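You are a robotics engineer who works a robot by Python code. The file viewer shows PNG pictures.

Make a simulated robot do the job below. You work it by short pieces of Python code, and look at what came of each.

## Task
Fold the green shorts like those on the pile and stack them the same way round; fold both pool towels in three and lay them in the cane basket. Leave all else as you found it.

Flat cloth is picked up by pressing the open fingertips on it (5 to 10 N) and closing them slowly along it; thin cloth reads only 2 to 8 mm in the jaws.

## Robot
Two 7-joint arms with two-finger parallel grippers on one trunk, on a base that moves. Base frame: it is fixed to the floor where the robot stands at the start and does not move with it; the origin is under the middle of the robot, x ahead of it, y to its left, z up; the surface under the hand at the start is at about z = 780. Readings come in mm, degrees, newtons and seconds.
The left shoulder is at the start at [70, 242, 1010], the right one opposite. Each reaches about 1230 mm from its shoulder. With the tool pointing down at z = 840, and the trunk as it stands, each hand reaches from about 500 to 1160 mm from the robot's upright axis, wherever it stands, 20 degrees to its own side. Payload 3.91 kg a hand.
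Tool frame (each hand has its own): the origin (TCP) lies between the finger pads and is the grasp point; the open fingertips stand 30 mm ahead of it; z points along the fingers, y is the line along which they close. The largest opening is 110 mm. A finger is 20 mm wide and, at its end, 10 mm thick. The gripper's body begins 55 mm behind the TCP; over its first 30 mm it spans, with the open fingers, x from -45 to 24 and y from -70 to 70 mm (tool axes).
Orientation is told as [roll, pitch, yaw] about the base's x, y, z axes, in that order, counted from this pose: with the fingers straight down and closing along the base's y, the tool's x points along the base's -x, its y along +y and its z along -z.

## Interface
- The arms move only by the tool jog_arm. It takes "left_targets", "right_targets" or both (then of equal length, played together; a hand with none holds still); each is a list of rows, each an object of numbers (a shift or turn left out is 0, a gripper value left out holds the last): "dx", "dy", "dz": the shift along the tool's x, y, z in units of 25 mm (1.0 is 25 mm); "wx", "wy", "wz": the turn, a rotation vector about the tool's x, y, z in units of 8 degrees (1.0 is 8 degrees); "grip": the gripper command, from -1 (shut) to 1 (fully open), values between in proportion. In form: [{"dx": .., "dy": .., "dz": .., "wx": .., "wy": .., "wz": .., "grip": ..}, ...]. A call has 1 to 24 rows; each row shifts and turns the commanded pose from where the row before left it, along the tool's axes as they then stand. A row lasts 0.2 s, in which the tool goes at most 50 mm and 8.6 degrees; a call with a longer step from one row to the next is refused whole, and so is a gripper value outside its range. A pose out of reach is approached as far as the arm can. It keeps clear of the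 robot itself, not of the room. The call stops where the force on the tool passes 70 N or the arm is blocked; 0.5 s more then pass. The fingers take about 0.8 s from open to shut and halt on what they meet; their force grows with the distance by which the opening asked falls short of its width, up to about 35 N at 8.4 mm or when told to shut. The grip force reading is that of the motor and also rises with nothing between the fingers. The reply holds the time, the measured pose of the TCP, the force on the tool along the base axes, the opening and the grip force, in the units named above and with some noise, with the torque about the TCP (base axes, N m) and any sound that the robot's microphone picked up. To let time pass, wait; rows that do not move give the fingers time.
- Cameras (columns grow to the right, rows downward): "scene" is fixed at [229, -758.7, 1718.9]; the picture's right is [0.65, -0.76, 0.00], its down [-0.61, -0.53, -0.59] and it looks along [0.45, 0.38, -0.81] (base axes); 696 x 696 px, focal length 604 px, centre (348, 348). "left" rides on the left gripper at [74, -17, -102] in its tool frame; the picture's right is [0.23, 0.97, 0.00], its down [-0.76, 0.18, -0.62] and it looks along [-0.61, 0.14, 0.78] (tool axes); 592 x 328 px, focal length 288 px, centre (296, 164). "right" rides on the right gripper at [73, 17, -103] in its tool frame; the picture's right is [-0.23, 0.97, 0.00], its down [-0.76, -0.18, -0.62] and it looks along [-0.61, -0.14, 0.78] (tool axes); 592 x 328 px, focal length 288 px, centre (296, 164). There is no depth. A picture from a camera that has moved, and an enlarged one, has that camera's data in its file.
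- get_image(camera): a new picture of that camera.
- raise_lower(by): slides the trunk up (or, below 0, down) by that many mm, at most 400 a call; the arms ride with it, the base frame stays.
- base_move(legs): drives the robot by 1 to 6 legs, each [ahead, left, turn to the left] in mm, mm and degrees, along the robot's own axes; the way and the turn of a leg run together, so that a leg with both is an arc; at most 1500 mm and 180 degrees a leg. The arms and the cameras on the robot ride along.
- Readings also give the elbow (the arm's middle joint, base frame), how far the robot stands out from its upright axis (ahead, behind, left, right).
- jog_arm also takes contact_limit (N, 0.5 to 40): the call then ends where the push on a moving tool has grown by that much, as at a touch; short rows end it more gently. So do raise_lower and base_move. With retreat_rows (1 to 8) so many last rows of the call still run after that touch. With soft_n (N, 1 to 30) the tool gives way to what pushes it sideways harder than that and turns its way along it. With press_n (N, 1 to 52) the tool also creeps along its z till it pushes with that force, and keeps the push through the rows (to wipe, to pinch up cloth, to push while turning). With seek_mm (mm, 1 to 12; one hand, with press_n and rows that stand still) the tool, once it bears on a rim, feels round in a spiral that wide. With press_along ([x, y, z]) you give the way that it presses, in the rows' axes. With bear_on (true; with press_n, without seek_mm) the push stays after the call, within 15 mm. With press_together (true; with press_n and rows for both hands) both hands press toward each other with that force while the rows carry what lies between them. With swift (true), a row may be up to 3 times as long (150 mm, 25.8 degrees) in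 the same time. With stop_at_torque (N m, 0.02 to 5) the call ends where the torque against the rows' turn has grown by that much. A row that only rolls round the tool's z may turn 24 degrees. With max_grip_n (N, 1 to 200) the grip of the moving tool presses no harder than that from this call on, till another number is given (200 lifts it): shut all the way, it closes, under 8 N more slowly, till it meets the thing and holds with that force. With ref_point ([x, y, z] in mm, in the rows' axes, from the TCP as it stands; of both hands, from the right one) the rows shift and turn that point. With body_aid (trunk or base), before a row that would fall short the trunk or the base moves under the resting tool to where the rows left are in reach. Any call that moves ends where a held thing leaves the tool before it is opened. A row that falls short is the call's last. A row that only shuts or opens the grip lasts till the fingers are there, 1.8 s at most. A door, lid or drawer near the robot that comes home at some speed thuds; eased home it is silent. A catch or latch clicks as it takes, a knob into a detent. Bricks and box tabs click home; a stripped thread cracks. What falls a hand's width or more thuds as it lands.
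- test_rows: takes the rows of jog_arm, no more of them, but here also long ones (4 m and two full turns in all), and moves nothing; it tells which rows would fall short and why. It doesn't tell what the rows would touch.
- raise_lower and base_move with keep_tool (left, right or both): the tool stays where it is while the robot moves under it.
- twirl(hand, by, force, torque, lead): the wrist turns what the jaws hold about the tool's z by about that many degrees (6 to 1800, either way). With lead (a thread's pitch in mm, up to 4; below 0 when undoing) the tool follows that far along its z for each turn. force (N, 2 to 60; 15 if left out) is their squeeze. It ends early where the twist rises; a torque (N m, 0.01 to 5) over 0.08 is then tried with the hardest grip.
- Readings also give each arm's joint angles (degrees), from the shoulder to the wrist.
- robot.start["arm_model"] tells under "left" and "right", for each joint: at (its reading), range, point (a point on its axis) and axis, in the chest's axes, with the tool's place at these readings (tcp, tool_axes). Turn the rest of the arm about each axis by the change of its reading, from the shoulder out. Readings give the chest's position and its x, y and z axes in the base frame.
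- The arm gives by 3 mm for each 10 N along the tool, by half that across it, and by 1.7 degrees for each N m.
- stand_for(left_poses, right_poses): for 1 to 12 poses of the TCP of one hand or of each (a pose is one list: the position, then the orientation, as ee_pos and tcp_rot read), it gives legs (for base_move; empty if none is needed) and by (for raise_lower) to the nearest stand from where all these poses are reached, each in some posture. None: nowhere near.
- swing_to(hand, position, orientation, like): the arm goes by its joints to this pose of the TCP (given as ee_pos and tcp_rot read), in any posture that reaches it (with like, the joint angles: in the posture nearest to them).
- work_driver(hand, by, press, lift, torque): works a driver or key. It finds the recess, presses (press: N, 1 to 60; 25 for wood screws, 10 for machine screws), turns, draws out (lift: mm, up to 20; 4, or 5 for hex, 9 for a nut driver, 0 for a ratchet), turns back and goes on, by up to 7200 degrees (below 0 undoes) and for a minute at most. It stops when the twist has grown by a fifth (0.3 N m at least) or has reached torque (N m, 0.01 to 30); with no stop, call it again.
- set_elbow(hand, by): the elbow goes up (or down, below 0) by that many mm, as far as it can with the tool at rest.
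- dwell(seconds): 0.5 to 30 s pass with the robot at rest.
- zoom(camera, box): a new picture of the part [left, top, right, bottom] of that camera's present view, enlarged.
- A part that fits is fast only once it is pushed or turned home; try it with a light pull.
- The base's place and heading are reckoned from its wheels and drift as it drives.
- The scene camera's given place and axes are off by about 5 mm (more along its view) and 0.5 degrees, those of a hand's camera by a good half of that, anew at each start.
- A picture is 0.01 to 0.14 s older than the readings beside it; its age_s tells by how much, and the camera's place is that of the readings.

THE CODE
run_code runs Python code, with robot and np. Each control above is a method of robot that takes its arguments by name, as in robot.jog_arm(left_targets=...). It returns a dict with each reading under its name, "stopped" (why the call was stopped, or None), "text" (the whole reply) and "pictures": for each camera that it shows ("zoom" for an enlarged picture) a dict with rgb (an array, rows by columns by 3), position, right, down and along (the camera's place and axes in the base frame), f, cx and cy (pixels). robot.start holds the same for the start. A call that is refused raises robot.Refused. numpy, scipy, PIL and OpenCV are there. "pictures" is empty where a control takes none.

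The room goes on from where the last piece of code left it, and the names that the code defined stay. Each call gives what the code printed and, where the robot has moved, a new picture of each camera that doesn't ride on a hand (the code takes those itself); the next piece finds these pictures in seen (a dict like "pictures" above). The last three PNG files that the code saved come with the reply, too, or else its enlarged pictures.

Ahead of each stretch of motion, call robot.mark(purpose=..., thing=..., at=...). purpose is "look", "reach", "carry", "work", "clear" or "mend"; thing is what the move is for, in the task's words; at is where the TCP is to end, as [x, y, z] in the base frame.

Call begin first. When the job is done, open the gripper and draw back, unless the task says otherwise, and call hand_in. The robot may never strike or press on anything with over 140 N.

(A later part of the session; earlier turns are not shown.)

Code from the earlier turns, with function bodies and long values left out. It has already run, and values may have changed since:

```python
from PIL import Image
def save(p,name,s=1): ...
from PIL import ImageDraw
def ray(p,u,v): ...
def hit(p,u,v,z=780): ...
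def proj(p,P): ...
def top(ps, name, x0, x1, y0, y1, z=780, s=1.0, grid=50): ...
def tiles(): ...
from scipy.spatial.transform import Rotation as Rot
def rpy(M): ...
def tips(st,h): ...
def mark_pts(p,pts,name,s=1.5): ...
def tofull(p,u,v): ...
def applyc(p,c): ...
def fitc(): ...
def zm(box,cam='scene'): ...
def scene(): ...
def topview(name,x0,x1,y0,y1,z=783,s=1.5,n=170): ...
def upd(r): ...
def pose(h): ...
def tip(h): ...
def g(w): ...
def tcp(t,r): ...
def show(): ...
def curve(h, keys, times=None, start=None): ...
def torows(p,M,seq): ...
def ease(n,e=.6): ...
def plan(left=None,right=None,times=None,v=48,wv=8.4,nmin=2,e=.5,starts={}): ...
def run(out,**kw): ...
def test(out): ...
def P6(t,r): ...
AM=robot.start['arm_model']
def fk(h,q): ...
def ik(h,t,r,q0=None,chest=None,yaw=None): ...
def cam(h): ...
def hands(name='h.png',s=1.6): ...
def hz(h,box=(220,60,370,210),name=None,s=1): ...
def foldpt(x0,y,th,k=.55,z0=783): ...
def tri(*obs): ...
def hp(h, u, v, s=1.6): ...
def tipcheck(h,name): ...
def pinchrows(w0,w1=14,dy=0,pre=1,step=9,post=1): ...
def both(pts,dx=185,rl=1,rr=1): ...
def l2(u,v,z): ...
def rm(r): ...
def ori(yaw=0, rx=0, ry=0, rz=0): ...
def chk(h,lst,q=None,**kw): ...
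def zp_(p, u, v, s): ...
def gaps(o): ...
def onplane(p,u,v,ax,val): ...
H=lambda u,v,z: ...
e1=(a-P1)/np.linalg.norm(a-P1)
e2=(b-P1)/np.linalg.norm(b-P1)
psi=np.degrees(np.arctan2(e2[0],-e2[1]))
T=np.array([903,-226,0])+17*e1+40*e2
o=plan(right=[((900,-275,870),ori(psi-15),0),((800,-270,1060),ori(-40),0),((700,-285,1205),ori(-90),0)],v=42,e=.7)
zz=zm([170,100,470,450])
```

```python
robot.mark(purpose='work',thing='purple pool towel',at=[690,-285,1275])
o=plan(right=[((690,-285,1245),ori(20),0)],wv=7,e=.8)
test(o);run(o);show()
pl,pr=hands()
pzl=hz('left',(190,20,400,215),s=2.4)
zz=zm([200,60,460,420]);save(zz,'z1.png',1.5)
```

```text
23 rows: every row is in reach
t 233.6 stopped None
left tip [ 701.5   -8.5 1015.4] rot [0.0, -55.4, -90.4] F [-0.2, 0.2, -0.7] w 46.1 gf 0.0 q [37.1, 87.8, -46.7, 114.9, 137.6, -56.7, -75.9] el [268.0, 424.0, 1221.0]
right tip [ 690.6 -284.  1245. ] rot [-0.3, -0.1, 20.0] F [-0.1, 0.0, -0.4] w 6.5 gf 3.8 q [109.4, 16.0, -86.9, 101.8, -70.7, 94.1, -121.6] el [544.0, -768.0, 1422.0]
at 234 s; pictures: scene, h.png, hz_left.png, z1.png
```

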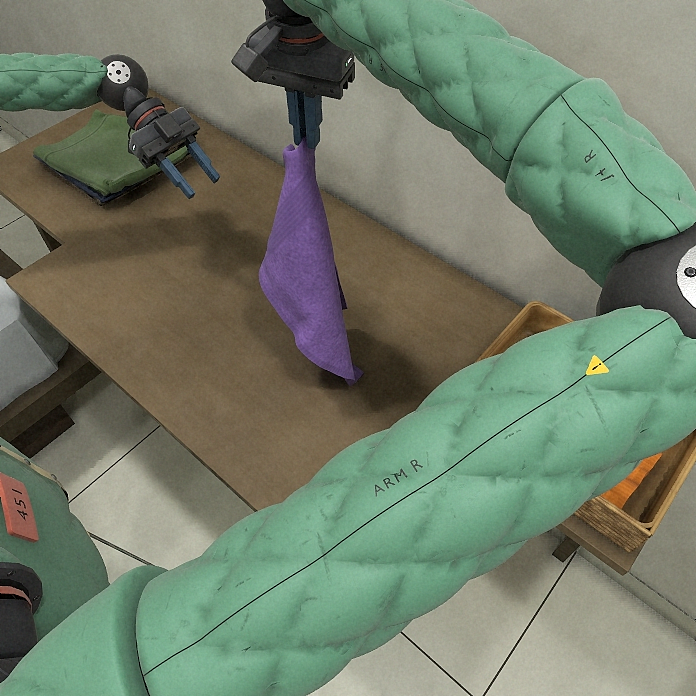

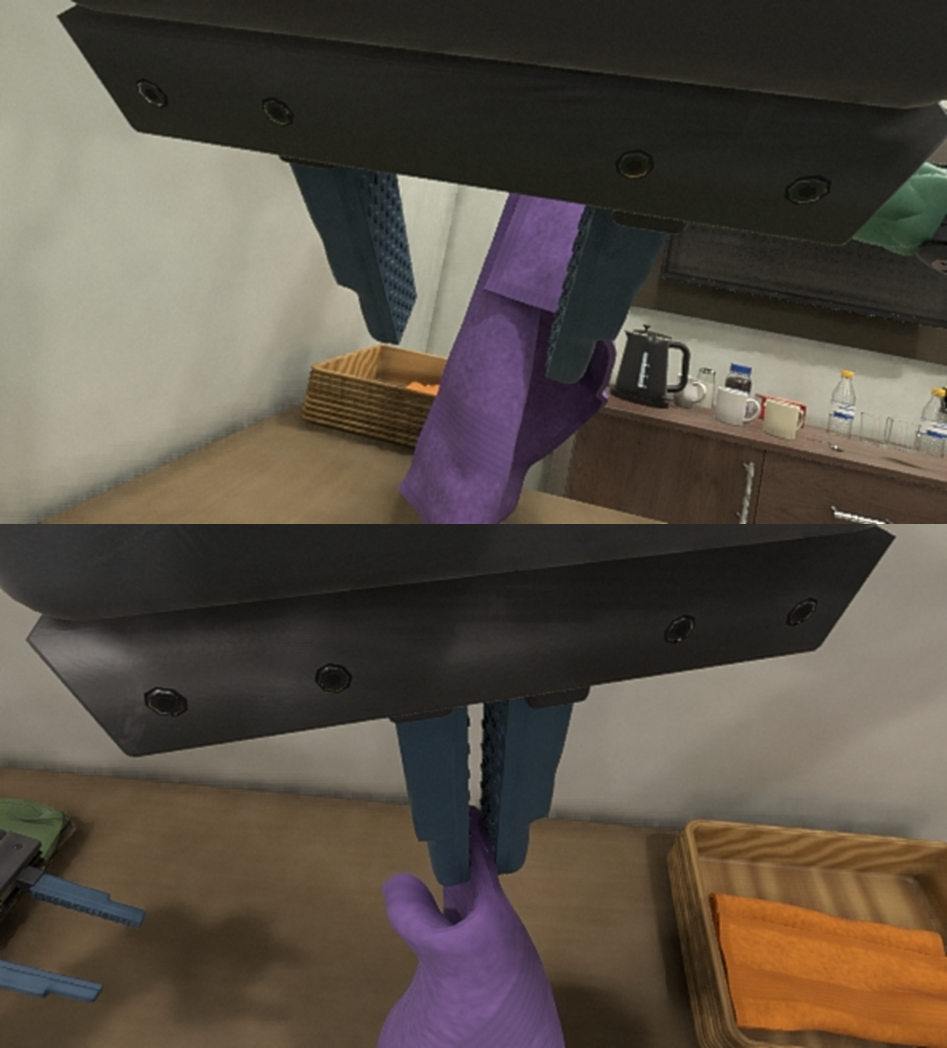

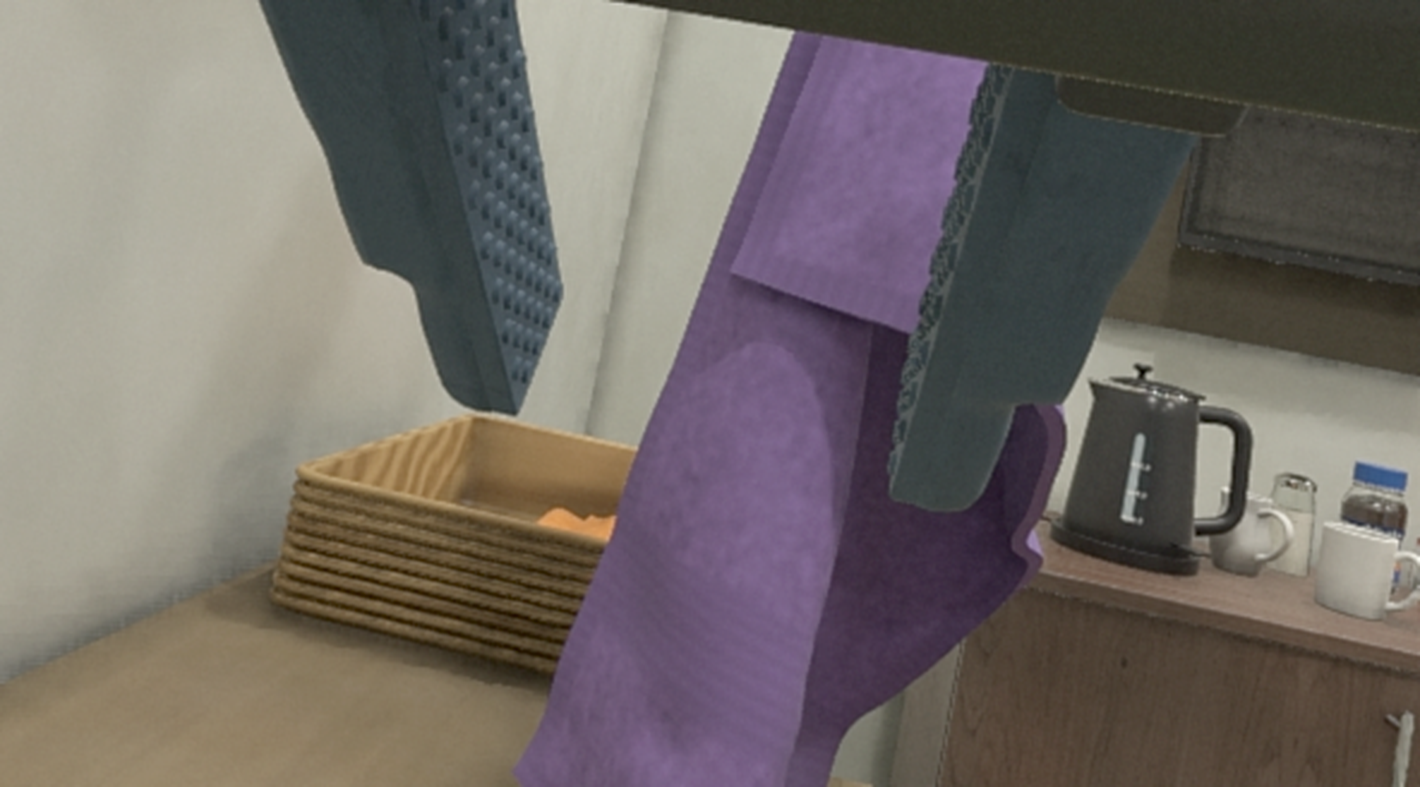

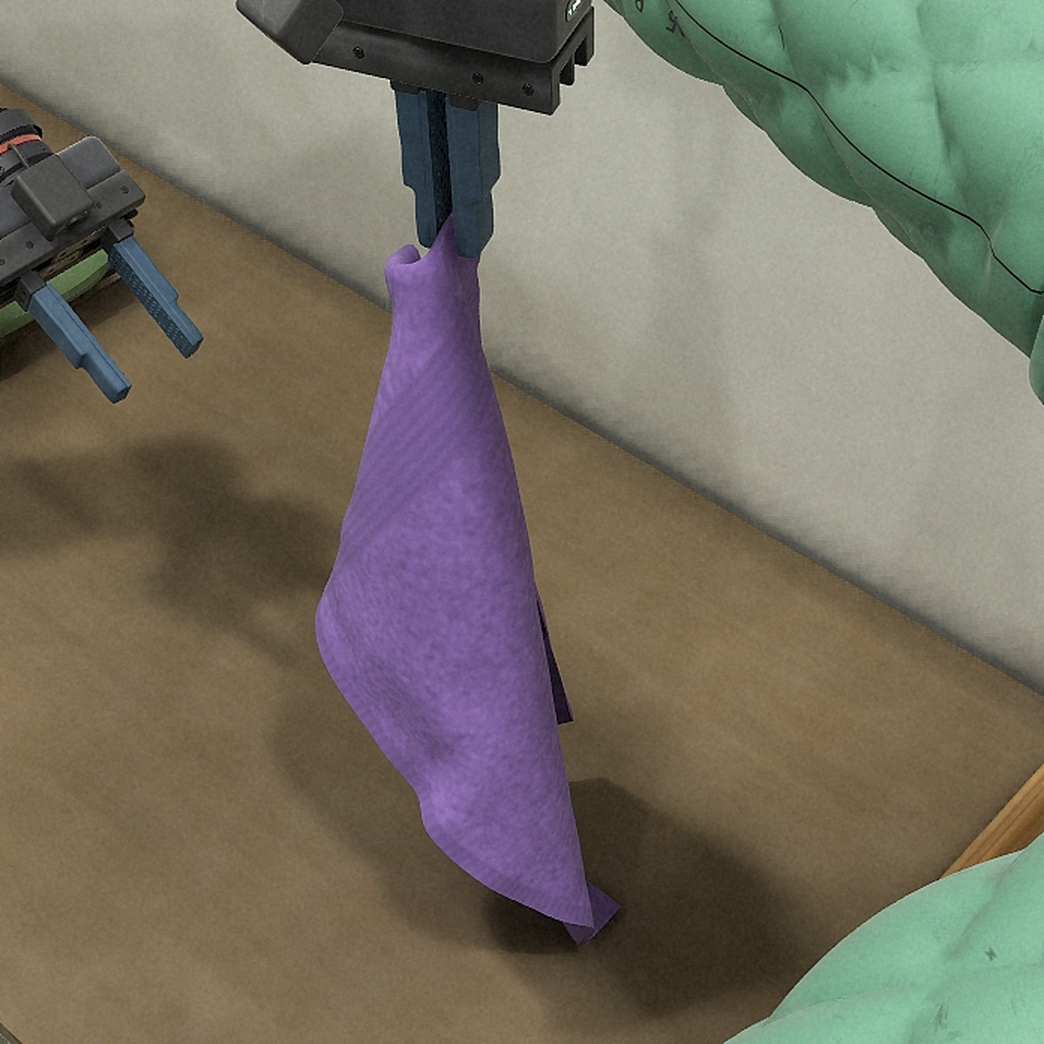

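```python
show()
ps=scene()
save(ps,'sc.png',1.5)
pl,pr=hands()
```

```text
t 233.6 stopped None
left tip [ 701.5   -8.5 1015.4] rot [0.0, -55.4, -90.4] F [-0.2, 0.2, -0.7] w 46.1 gf 0.0 q [37.1, 87.8, -46.7, 114.9, 137.6, -56.7, -75.9] el [268.0, 424.0, 1221.0]
right tip [ 690.6 -284.  1245. ] rot [-0.3, -0.1, 20.0] F [-0.1, 0.0, -0.4] w 6.5 gf 3.8 q [109.4, 16.0, -86.9, 101.8, -70.7, 94.1, -121.6] el [544.0, -768.0, 1422.0]
at 234 s; pictures: sc.png, h.png
```

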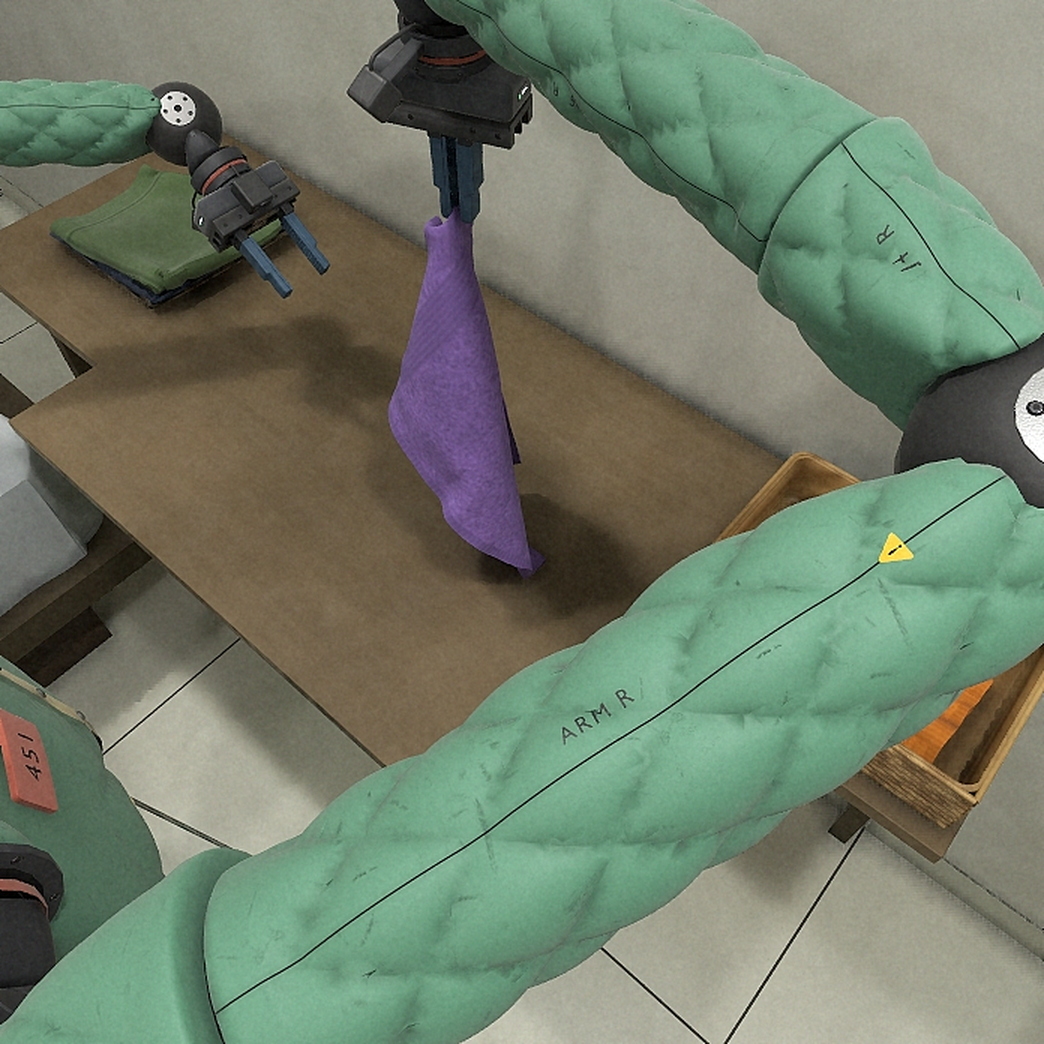

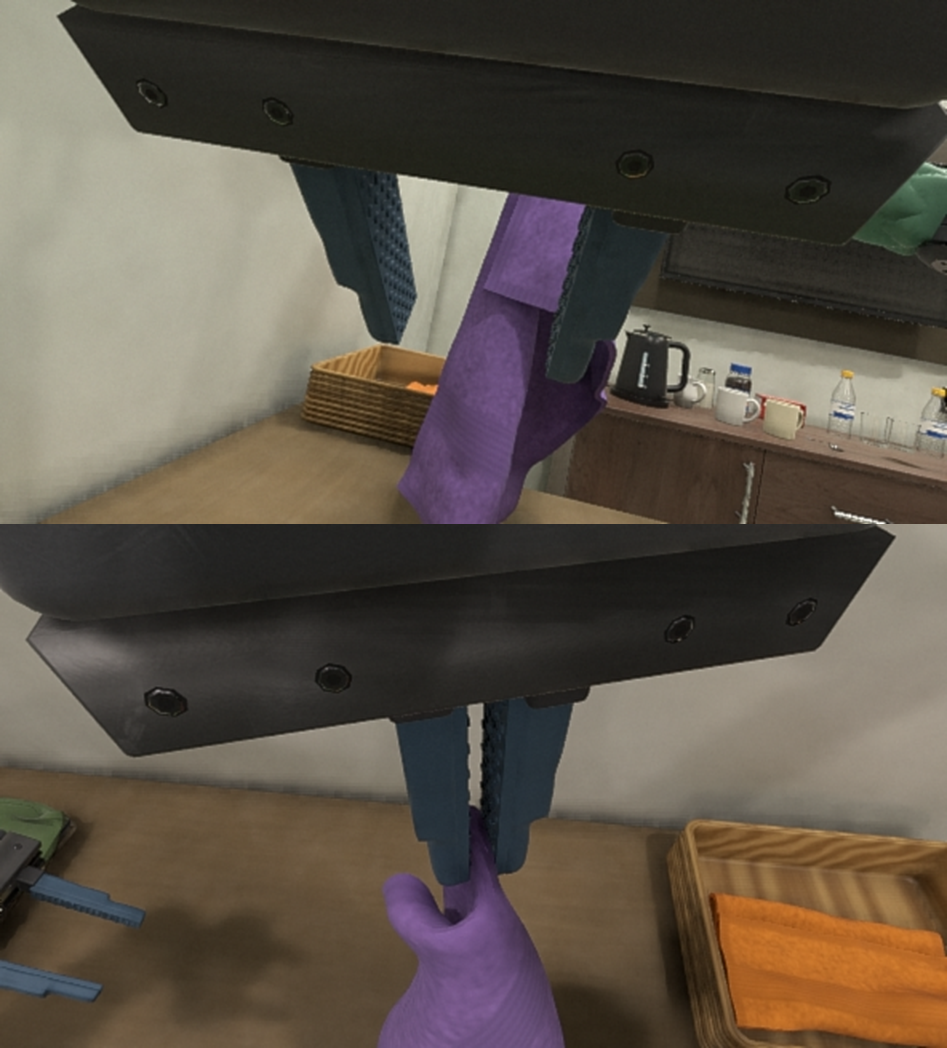

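```python
pzl=hz('left',(200,60,380,230),'hzl.png',1.6)
print(pzl['rgb'].shape)
o,d=ray(pl,*hp('left',484,290));d=d/np.linalg.norm(d);print(o,d)
A=tip('right')
for t in range(280,460,20):
    P=o+d*t;print(t,P.round(),round(np.linalg.norm(P-A)),proj(ps,P).round()*1.5)
pz=zm((230,120,410,400));save(pz,'z.png',1.4)
```

```text
(328, 592, 3)
[ 685.7  142.8 1030.4] [ 0.10149737 -0.99483109  0.00306494]
280 [ 714. -136. 1031.] 261 [390. 315.]
300 [ 716. -156. 1031.] 251 [403.5 321. ]
320 [ 718. -176. 1031.] 241 [417.  328.5]
340 [ 720. -195. 1031.] 233 [432. 336.]
360 [ 722. -215. 1032.] 226 [447.  343.5]
380 [ 724. -235. 1032.] 222 [460.5 351. ]
400 [ 726. -255. 1032.] 218 [475.5 358.5]
420 [ 728. -275. 1032.] 217 [490.5 366. ]
440 [ 730. -295. 1032.] 217 [507.  373.5]
at 234 s; pictures: hzl.png, z.png
```

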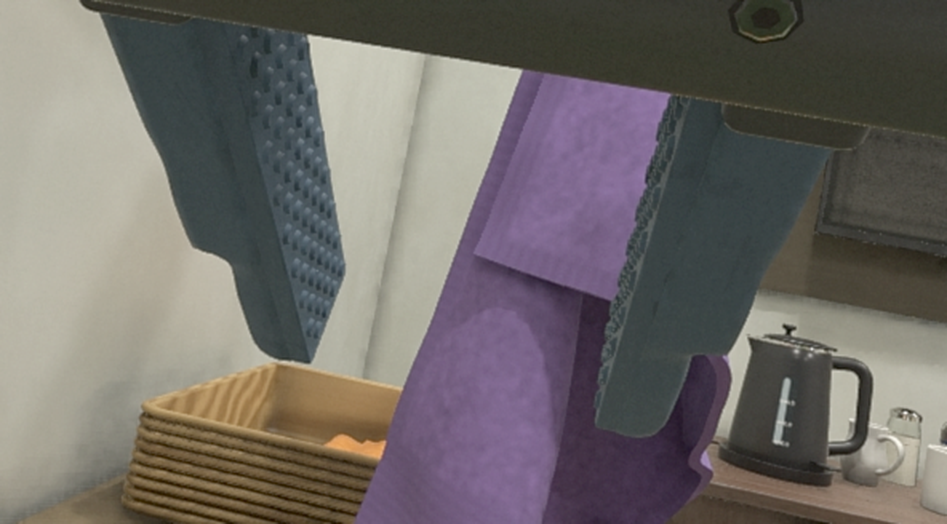

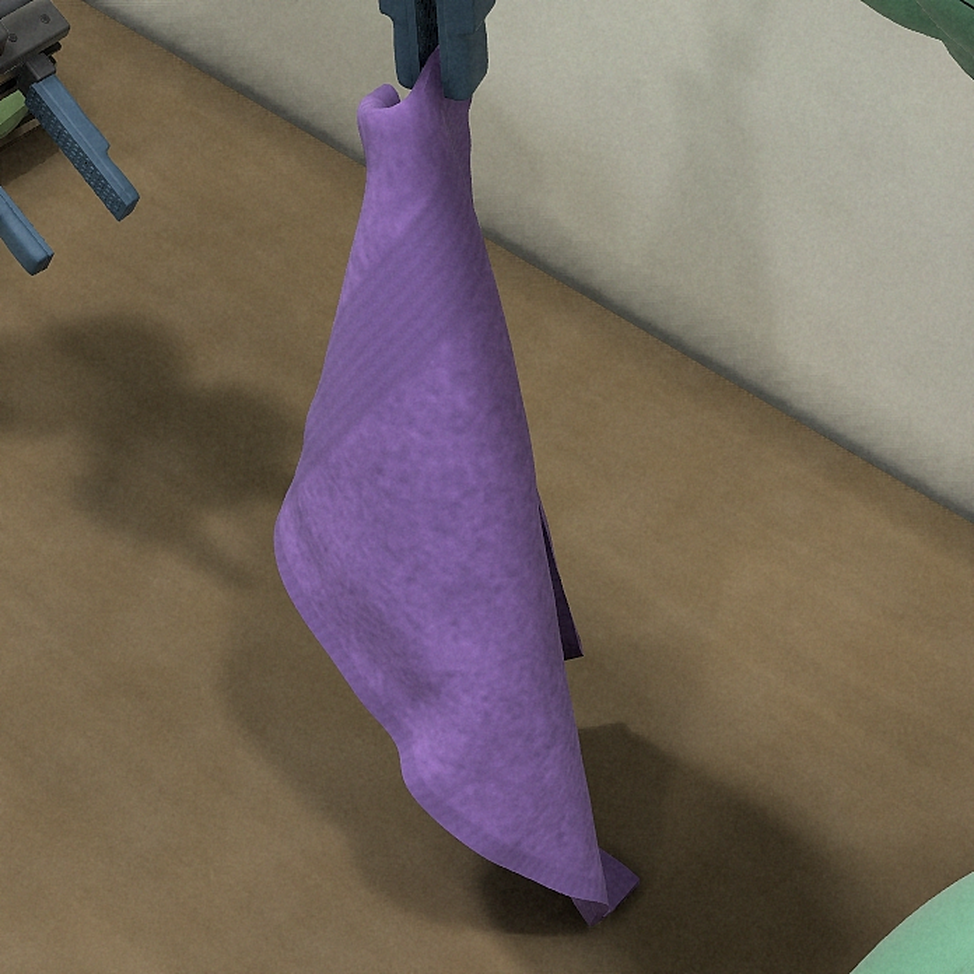

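```python
for h in('left','right'):
    print([ (np.round(j['range']).tolist()) for j in robot.start['arm_model'][h]['joints']] if 'joints' in robot.start['arm_model'][h] else robot.start['arm_model'][h].keys())
chk('right',[((690,-284,1245),ori(40)),((660,-270,1245),ori(55)),((620,-260,1245),ori(65)),((600,-250,1245),ori(75)),((600,-200,1245),ori(85))])
def L(head,pitch=-90): return ori(-90,pitch,0,head+90)  # head: heading of the fingers
for hd in(-115,-125,-135,-145):
    print(hd)
    chk('left',[((700,-60,1030),L((hd-90)/2,-72)),((680,-140,1045),L(hd)),((610,-215,1047),L(hd))])
```

```text
dict_keys(['at', 'range', 'point', 'axis', 'slides', 'tcp', 'tool_axes'])
dict_keys(['at', 'range', 'point', 'axis', 'slides', 'tcp', 'tool_axes'])
right [ 690 -284 1245] [ 0.  0. 40.] err 0.0 [ 107.   16.  -85.  101.  -72.   96. -142.] elbow [ 553. -762. 1404.]
right [ 660 -270 1245] [ 0.  0. 55.] err 0.0 [ 106.   15.  -83.  104.  -72.   96. -153.] elbow [ 557. -756. 1399.]
right [ 620 -260 1245] [ 0.  0. 65.] err 0.0 [ 106.   15.  -82.  108.  -71.   96. -158.] elbow [ 558. -752. 1398.]
right [ 600 -250 1245] [ 0.  0. 75.] err 0.0 [ 105.   14.  -80.  110.  -71.   97. -165.] elbow [ 562. -744. 1394.]
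right [ 600 -200 1245] [ 0.  0. 85.] err 0.0 [ 100.    7.  -75.  106.  -76.  102. -172.] elbow [ 590. -687. 1348.]
-115
left [ 700  -60 1030] [  -0.  -72. -102.] err 0.0 [ 36.  78. -45. 109. 150. -66. -87.] elbow [ 321.  405. 1144.]
code92:8: UserWarning: Gimbal lock detected. Setting third angle to zero since it is not possible to uniquely determine all angles.
  chk('left',[((700,-60,1030),L((hd-90)/2,-72)),((680,-140,1045),L(hd)),((610,-215,1047),L(hd))])
left [ 680 -140 1045] [-115.  -90.    0.] err 0.0 [ 35.  66. -44. 107. 160. -74. -90.] elbow [ 372.  359. 1061.]
left [ 610 -215 1047] [-115.  -90.    0.] err 0.0 [ 33.  66. -46. 118. 157. -63. -89.] elbow [ 369.  357. 1051.]
-125
left [ 700  -60 1030] [  -0.  -72. -107.] err 0.0 [ 37.  76. -45. 107. 149. -72. -87.] elbow [ 335.  397. 1131.]
left [ 680 -140 1045] [-125.  -90.    0.] err 0.0 [ 39.  62. -46. 103. 158. -85. -88.] elbow [ 402.  336. 1045.]
left [ 610 -215 1047] [-125.  -90.    0.] err 0.0 [ 37.  62. -47. 114. 156. -74. -87.] elbow [ 397.  333. 1033.]
-135
left [ 700  -60 1030] [  -0.  -72. -112.] err 0.0 [ 39.  74. -45. 105. 148. -78. -87.] elbow [ 350.  388. 1119.]
left [ 680 -140 1045] [-135.  -90.    0.] err 0.0 [ 43.  59. -48.  99. 158. -95. -87.] elbow [ 432.  311. 1033.]
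left [ 610 -215 1047] [-135.  -90.    0.] err 0.0 [ 40.  58. -49. 110. 156. -84. -85.] elbow [ 426.  307. 1019.]
-145
left [ 700  -60 1030] [  -0.  -72. -117.] err 0.0 [ 41.  71. -46. 103. 147. -83. -88.] elbow [ 365.  379. 1108.]
left [ 680 -140 1045] [-145.  -90.    0.] err 0.0 [  46.   55.  -50.   96.  157. -104.  -86.] elbow [ 459.  285. 1025.]
left [ 610 -215 1047] [-145.  -90.    0.] err 0.0 [ 44.  54. -51. 107. 156. -93. -84.] elbow [ 454.  280. 1010.]
at 234 s; pictures: none, as the robot has not moved
```

```python
import warnings;warnings.filterwarnings('ignore')
print(AM['left']['range'],AM['right']['range'])
o=plan(left=[((700,-45,1035),L(-103,-74)),((690,-95,1045),L(-122),36)],right=[((650,-270,1245),ori(44)),((610,-255,1245),ori(68))],wv=6,v=30)
print(len(o['left']));test(o);gaps(o)
```

```text
[[-66.0, 170.0], [-23.0, 147.0], [-147.0, 147.0], [2.0, 144.0], [-164.0, 164.0], [-115.0, 115.0], [-172.0, 172.0]] [[-66.0, 170.0], [-23.0, 147.0], [-147.0, 147.0], [2.0, 144.0], [-164.0, 164.0], [-115.0, 115.0], [-172.0, 172.0]]
11
11 rows: every row is in reach
[353. 345. 336. 326. 315. 305. 295. 286. 278. 272. 268.]
at 234 s; pictures: scene
```

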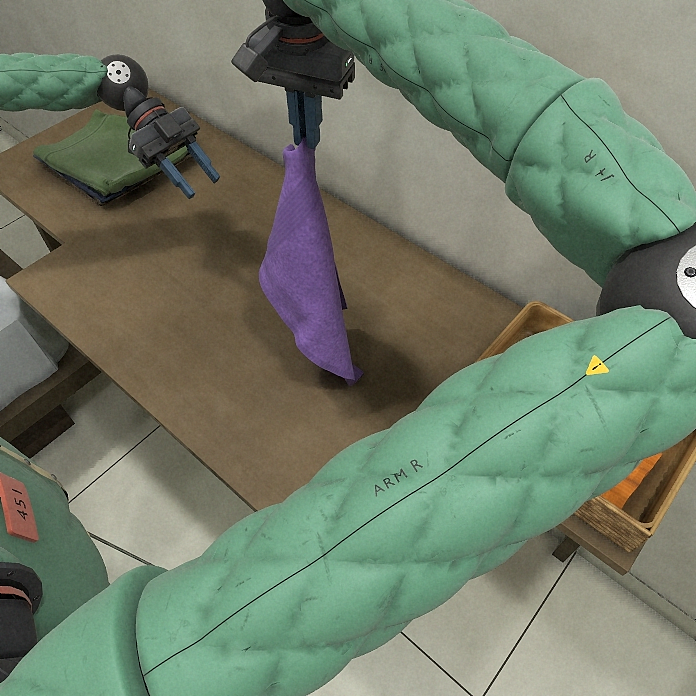

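```python
o=plan(left=[((696,-62,1036),L(-106,-75)),((672,-122,1047),L(-128),36)],right=[((650,-270,1245),ori(44)),((610,-255,1245),ori(68))],wv=6,v=30)
robot.mark(purpose='reach',thing='purple pool towel, second corner',at=list(map(float,tcp((672,-122,1047),L(-128)))))
pl0=pl;A0=tip('right')
run(o);show()
ps=scene();pl,pr=hands()
pzl=hz('left',(200,60,380,230),'hzl.png',1.6)
```

```text
t 237.7 stopped None
left tip [ 672.7 -121.7 1046.7] rot [82.6, -89.9, 149.8] F [-0.5, 0.4, -0.9] w 36.0 gf 0.0 q [39.1, 64.5, -46.2, 103.8, 159.6, -87.8, -89.7] el [391.0, 343.0, 1062.0]
right tip [ 610.  -255.3 1245.1] rot [0.3, 0.1, 68.1] F [0.0, 0.1, -0.4] w 6.5 gf 3.4 q [106.2, 14.2, -80.7, 109.7, -70.8, 96.6, -158.7] el [557.0, -753.0, 1400.0]
at 239 s; pictures: scene, h.png, hzl.png
```

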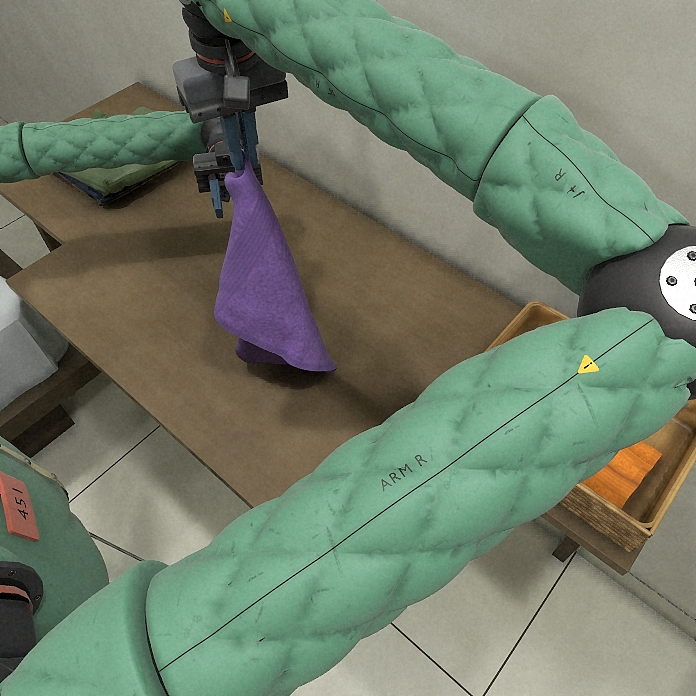

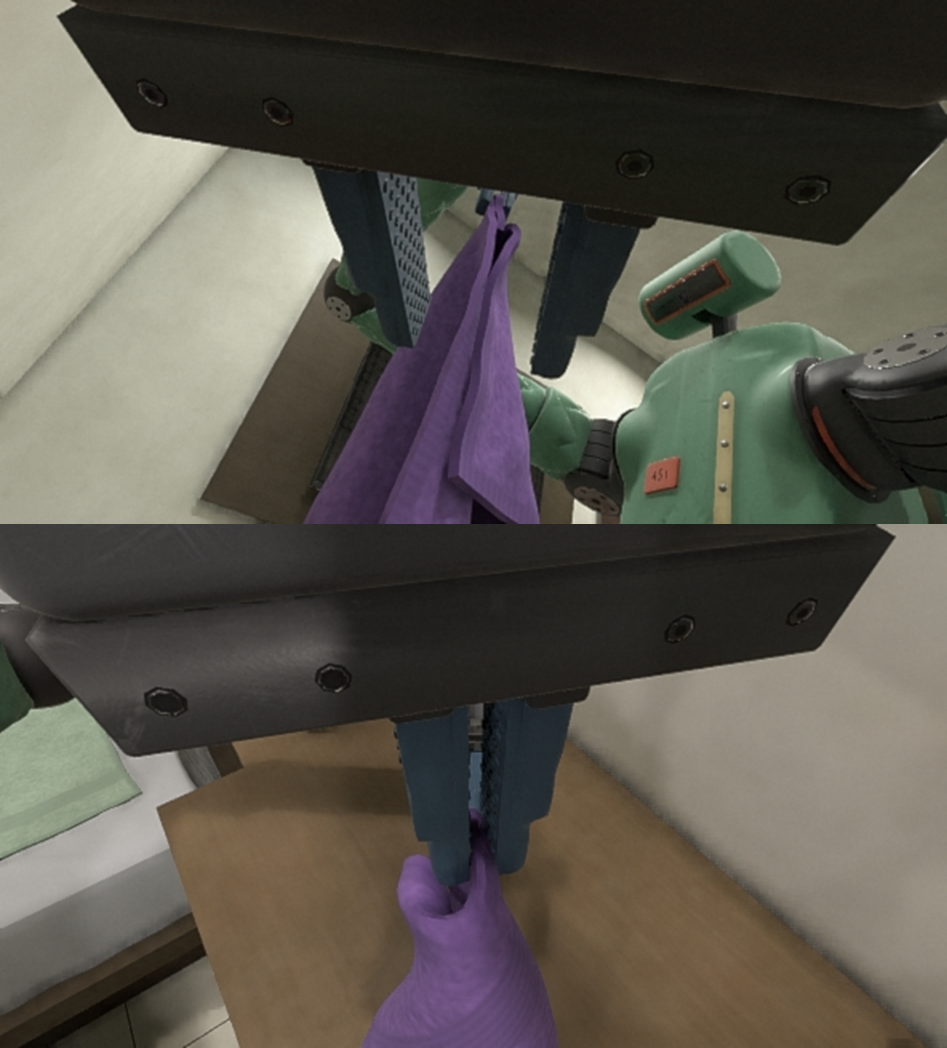

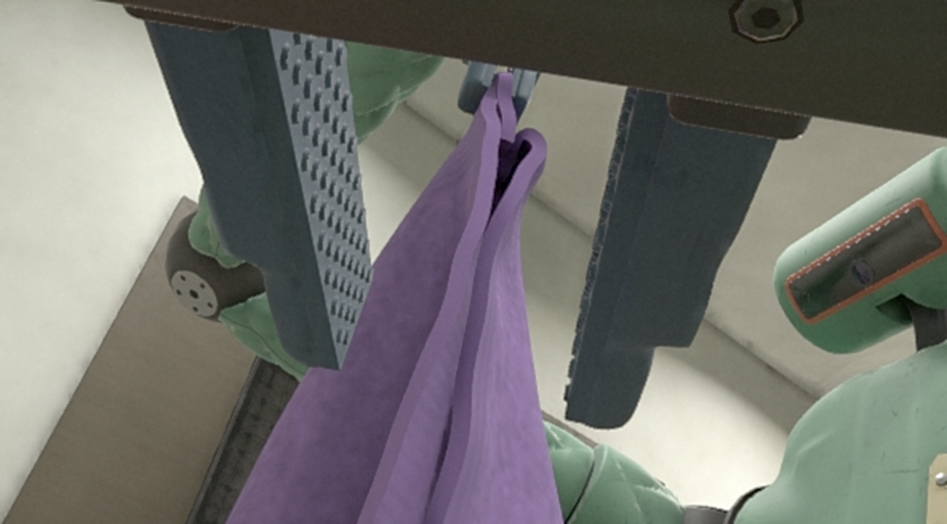

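```python
pzl=hz('left',(220,0,400,110),'hzl.png',1.6)
A1=tip('right')
def moved(p,A0,A1,ang):
    Rz=Rot.from_euler('z',ang,degrees=True).as_matrix();q=dict(p)
    q['position']=Rz@(np.array(p['position'])-A0)+A1
    for k in('right','down','along'): q[k]=Rz@np.array(p[k])
    return q
for ang in(40,48,56):
    print(ang,tri((moved(pl0,A0,A1,ang),*hp('left',484,290)),(pl,*hp('left',457,478))))
o_,d=ray(pl,*hp('left',457,478));d=d/np.linalg.norm(d);print(o_,d)
for t in range(200,320,20):
    P=o_+d*t;print(t,P.round(),round(np.linalg.norm(P-A1)))
```

```text
40 (array([ 612.7, -205. , 1029.4]), [2.4, 2.4])
48 (array([ 610.4, -208.4, 1029.9]), [1.9, 1.9])
56 (array([ 608.5, -211.3, 1030.2]), [1.5, 1.5])
[740.3  -5.4 973.4] [-0.52573261 -0.82154686  0.22060366]
200 [ 635. -170. 1018.] 244
220 [ 625. -186. 1022.] 234
240 [ 614. -203. 1026.] 225
260 [ 604. -219. 1031.] 217
280 [ 593. -235. 1035.] 212
300 [ 583. -252. 1040.] 207
at 239 s; pictures: hzl.png
```

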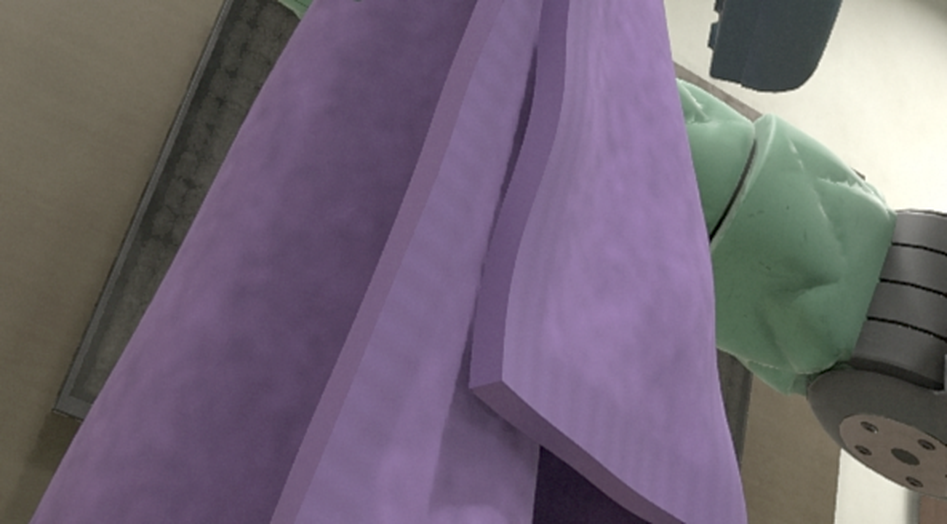

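```python
pm=moved(pl0,A0,A1,48)
# earlier zoom (200,60,380,230) was turned and shown at 1.6; map its pixels to raw left pixels
pz_old=robot.zoom(camera='left',box=[200,60,380,230])['pictures']['zoom']
def old(u,v):
    U,V=zp_(pz_old,u,v,1.6)
    return (296+(U-pz_old['cx'])*288/pz_old['f'],164+(V-pz_old['cy'])*288/pz_old['f'])
print(old(476,256),hp('left',484,290))
def plane(p,a,b):
    o1,d1=ray(p,*a);_,d2=ray(p,*b);n=np.cross(d1,d2);return o1,n/np.linalg.norm(n)
def curve3(pa,a,b,pts):
    o1,n=plane(pa,a,b)
    for u,v in pts:
        o2,d2=ray(pzl,*zp_(pzl,u,v,1.6));t=(o1-o2)@n/(d2@n);print((u,v),(o2+d2*t).round(1))
print('corner',tri((pm,*old(476,256)),(pzl,*zp_(pzl,503,380,1.6))))
print('long');curve3(pm,old(476,256),old(611,299),[(503,380),(590,458),(686,522)])
print('short');curve3(pm,old(476,256),old(545,75),[(503,380),(510,300),(535,200),(562,100)])
print('inner edge');curve3(pm,old(462,256),old(525,72),[(290,520),(340,390),(380,300),(420,200),(455,100)])
print('inner fold');curve3(pm,old(582,294),old(548,520),[(540,450),(533,520)])
```

```text
(289.2131678359417, 147.05882352941177) (289.5, 146.75)
corner (array([ 608.9, -207.6, 1030.8]), [1.4, 1.4])
long
(503, 380) [ 604.4 -214.4 1031.2]
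(590, 458) [ 575.5 -225.  1028. ]
(686, 522) [ 547.3 -229.5 1025.4]
short
(503, 380) [ 609.3 -206.8 1029.1]
(510, 300) [ 609.6 -209.9 1042.2]
(535, 200) [ 607.5 -212.7 1061.2]
(562, 100) [ 604.9 -215.6 1082.6]
inner edge
(290, 520) [ 635.8 -213.4 1001. ]
(340, 390) [ 633.2 -215.  1020.1]
(380, 300) [ 630.5 -215.7 1035.1]
(420, 200) [ 627.7 -217.1 1053.5]
(455, 100) [ 625.4 -219.  1073.9]
inner fold
(540, 450) [ 574.9 -241.8 1029.9]
(533, 520) [ 573.7 -241.2 1018.2]
at 239 s; pictures: 391_zoom.png
```

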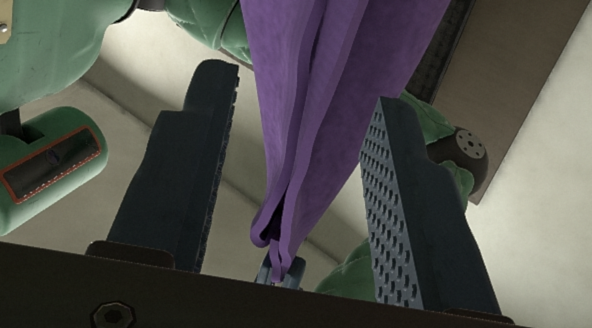

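```python
o=plan(left=[((613.7,-187.8,1041),L(-128),36)],v=25)
robot.mark(purpose='reach',thing='purple pool towel, second corner',at=list(map(float,tcp((587,-222,1042),L(-128)))))
run(o);show()
pl,pr=hands()
pzl=hz('left',(200,50,400,161),'hzl.png',1.6)
```

```text
t 240.1 stopped None
left tip [ 613.5 -187.4 1041.1] rot [132.7, -89.9, 99.3] F [-0.1, 0.8, -1.0] w 36.0 gf 0.1 q [37.1, 63.7, -47.6, 113.0, 157.5, -78.8, -88.8] el [387.0, 339.0, 1049.0]
right tip [ 609.7 -255.2 1245.3] rot [0.3, 0.1, 68.1] F [0.0, 0.1, -0.5] w 6.5 gf 4.2 q [106.2, 14.1, -80.7, 109.6, -70.8, 96.7, -158.8] el [557.0, -753.0, 1400.0]
at 240 s; pictures: scene, h.png, hzl.png
```

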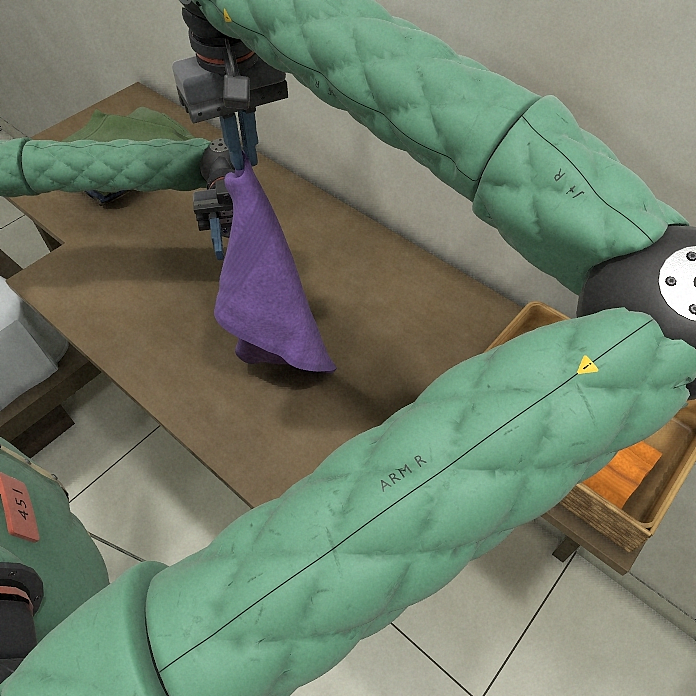

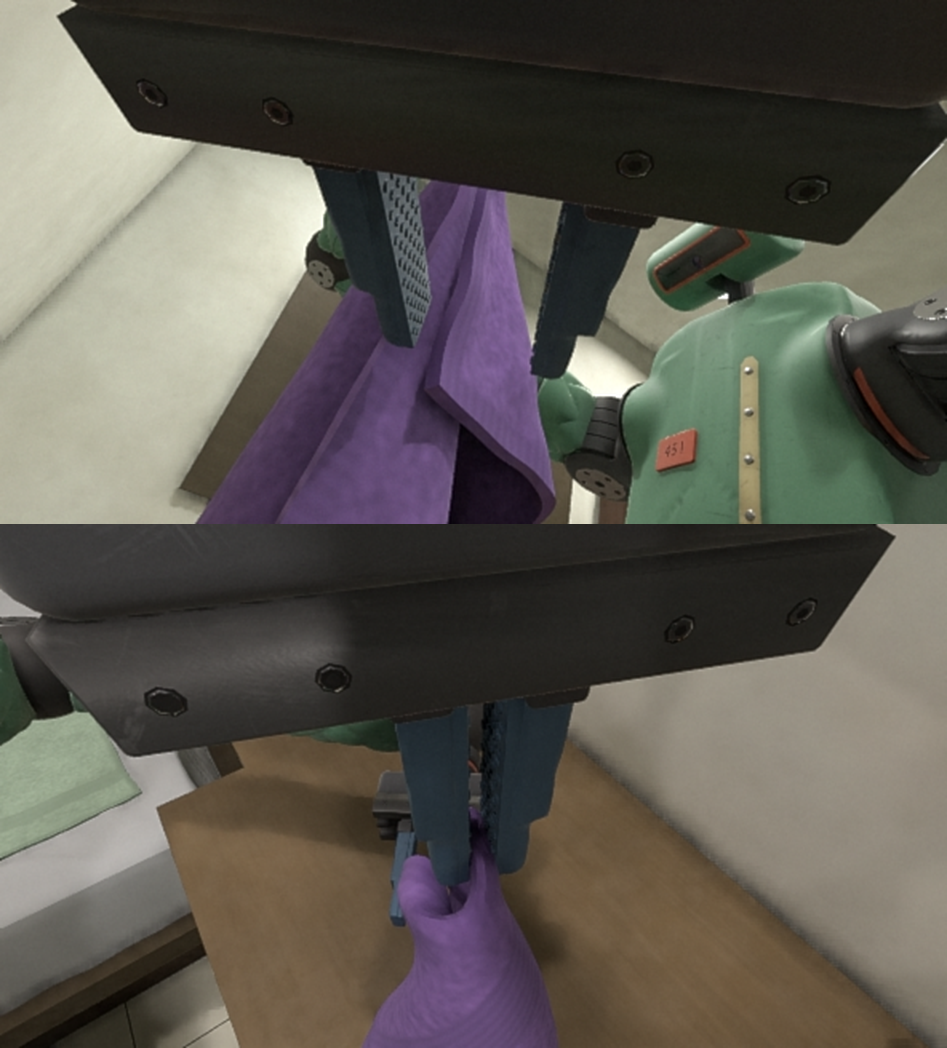

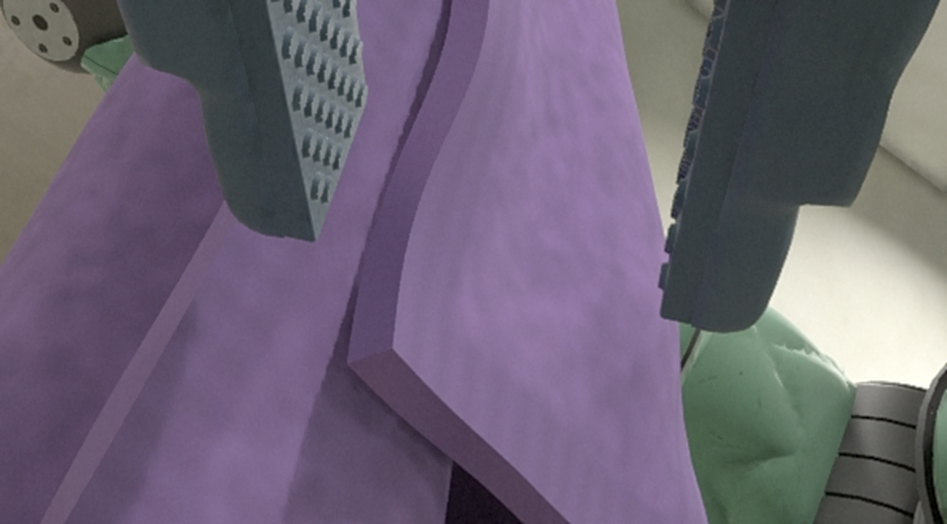

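```python
pb=dict(robot.zoom(camera='left',box=[220,0,400,110])['pictures']['zoom'])
for k in('position','right','down','along'): pb[k]=pz_old[k]
Ci=tri((pb,*zp_(pb,470,386,1.6)),(pzl,*zp_(pzl,348,363,1.6)));Co=tri((pb,*zp_(pb,503,380,1.6)),(pzl,*zp_(pzl,394,348,1.6)));print(Ci,Co)
Rm=L(-128);T=tip('left')
print('tool coords inner corner',(Rm.T@(Ci[0]-T)).round(1),'outer',(Rm.T@(Co[0]-T)).round(1),Rm.round(2))
im=Image.open('hzl.png').convert('RGB');d=ImageDraw.Draw(im);H,W=pzl['rgb'].shape[:2]
for adv,c in((0,'yellow'),(20,'red'),(44,'cyan')):
  for sg in(1,-1):
    pts=[T+Rm@np.array([x,sg*y,adv]) for x,y in((10,18),(10,28),(-10,28),(-10,18),(10,18))]
    uv=proj(pzl,np.array(pts));d.line([((W-u)*1.6,(H-v)*1.6) for u,v in uv],fill=c)
im.save('hzl.png')
```

```text
(array([ 613.2, -210.1, 1027. ]), [0.1, 0.1]) (array([ 611.8, -203.1, 1028. ]), [0.0, 0.0])
tool coords inner corner [14.1 13.7 18.1] outer [13.1  8.3 13.4] [[-0.    0.79 -0.62]
 [ 0.   -0.62 -0.79]
 [-1.   -0.   -0.  ]]
at 240 s; pictures: hzl.png
```

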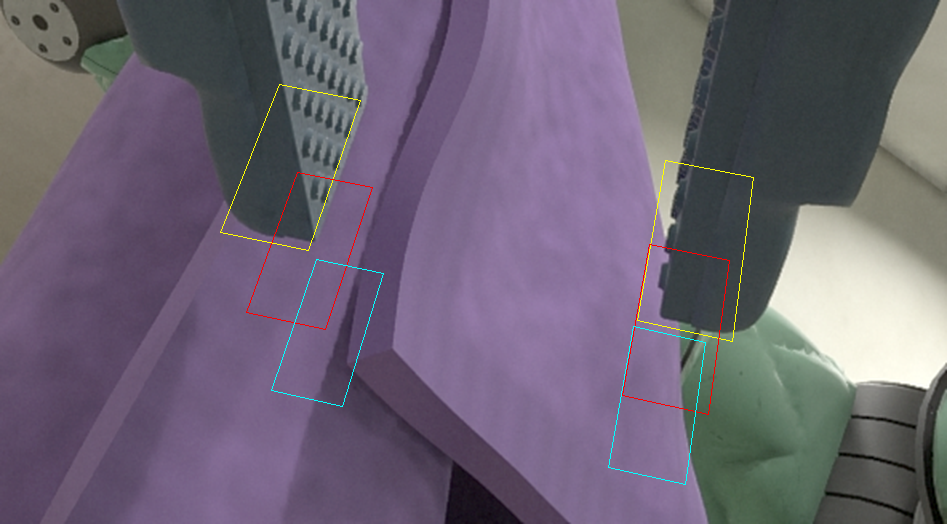

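```python
T=tip('left');Rm=L(-128)
k1=T+Rm@np.array([0,-1,22]);k2=T+Rm@np.array([-1,-7,43])
o=plan(left=[(k1,L(-129),36),(k2,L(-137),34)],v=12)
print(len(o['left']))
run(o);show()
pl,pr=hands()
pzl=hz('left',(200,50,400,161),'hzl.png',1.6)
```

```text
6
t 242.0 stopped None
left tip [ 581.8 -216.8 1041.9] rot [175.0, -89.8, 47.7] F [-0.3, 0.0, -0.5] w 33.1 gf 0.1 q [39.7, 59.7, -50.4, 114.4, 155.8, -83.2, -86.4] el [413.0, 314.0, 1031.0]
right tip [ 609.8 -255.2 1245.2] rot [0.3, 0.1, 68.1] F [0.0, 0.1, -0.4] w 6.5 gf 4.0 q [106.3, 14.1, -80.7, 109.6, -70.8, 96.7, -158.8] el [557.0, -752.0, 1400.0]
at 243 s; pictures: scene, h.png, hzl.png
```

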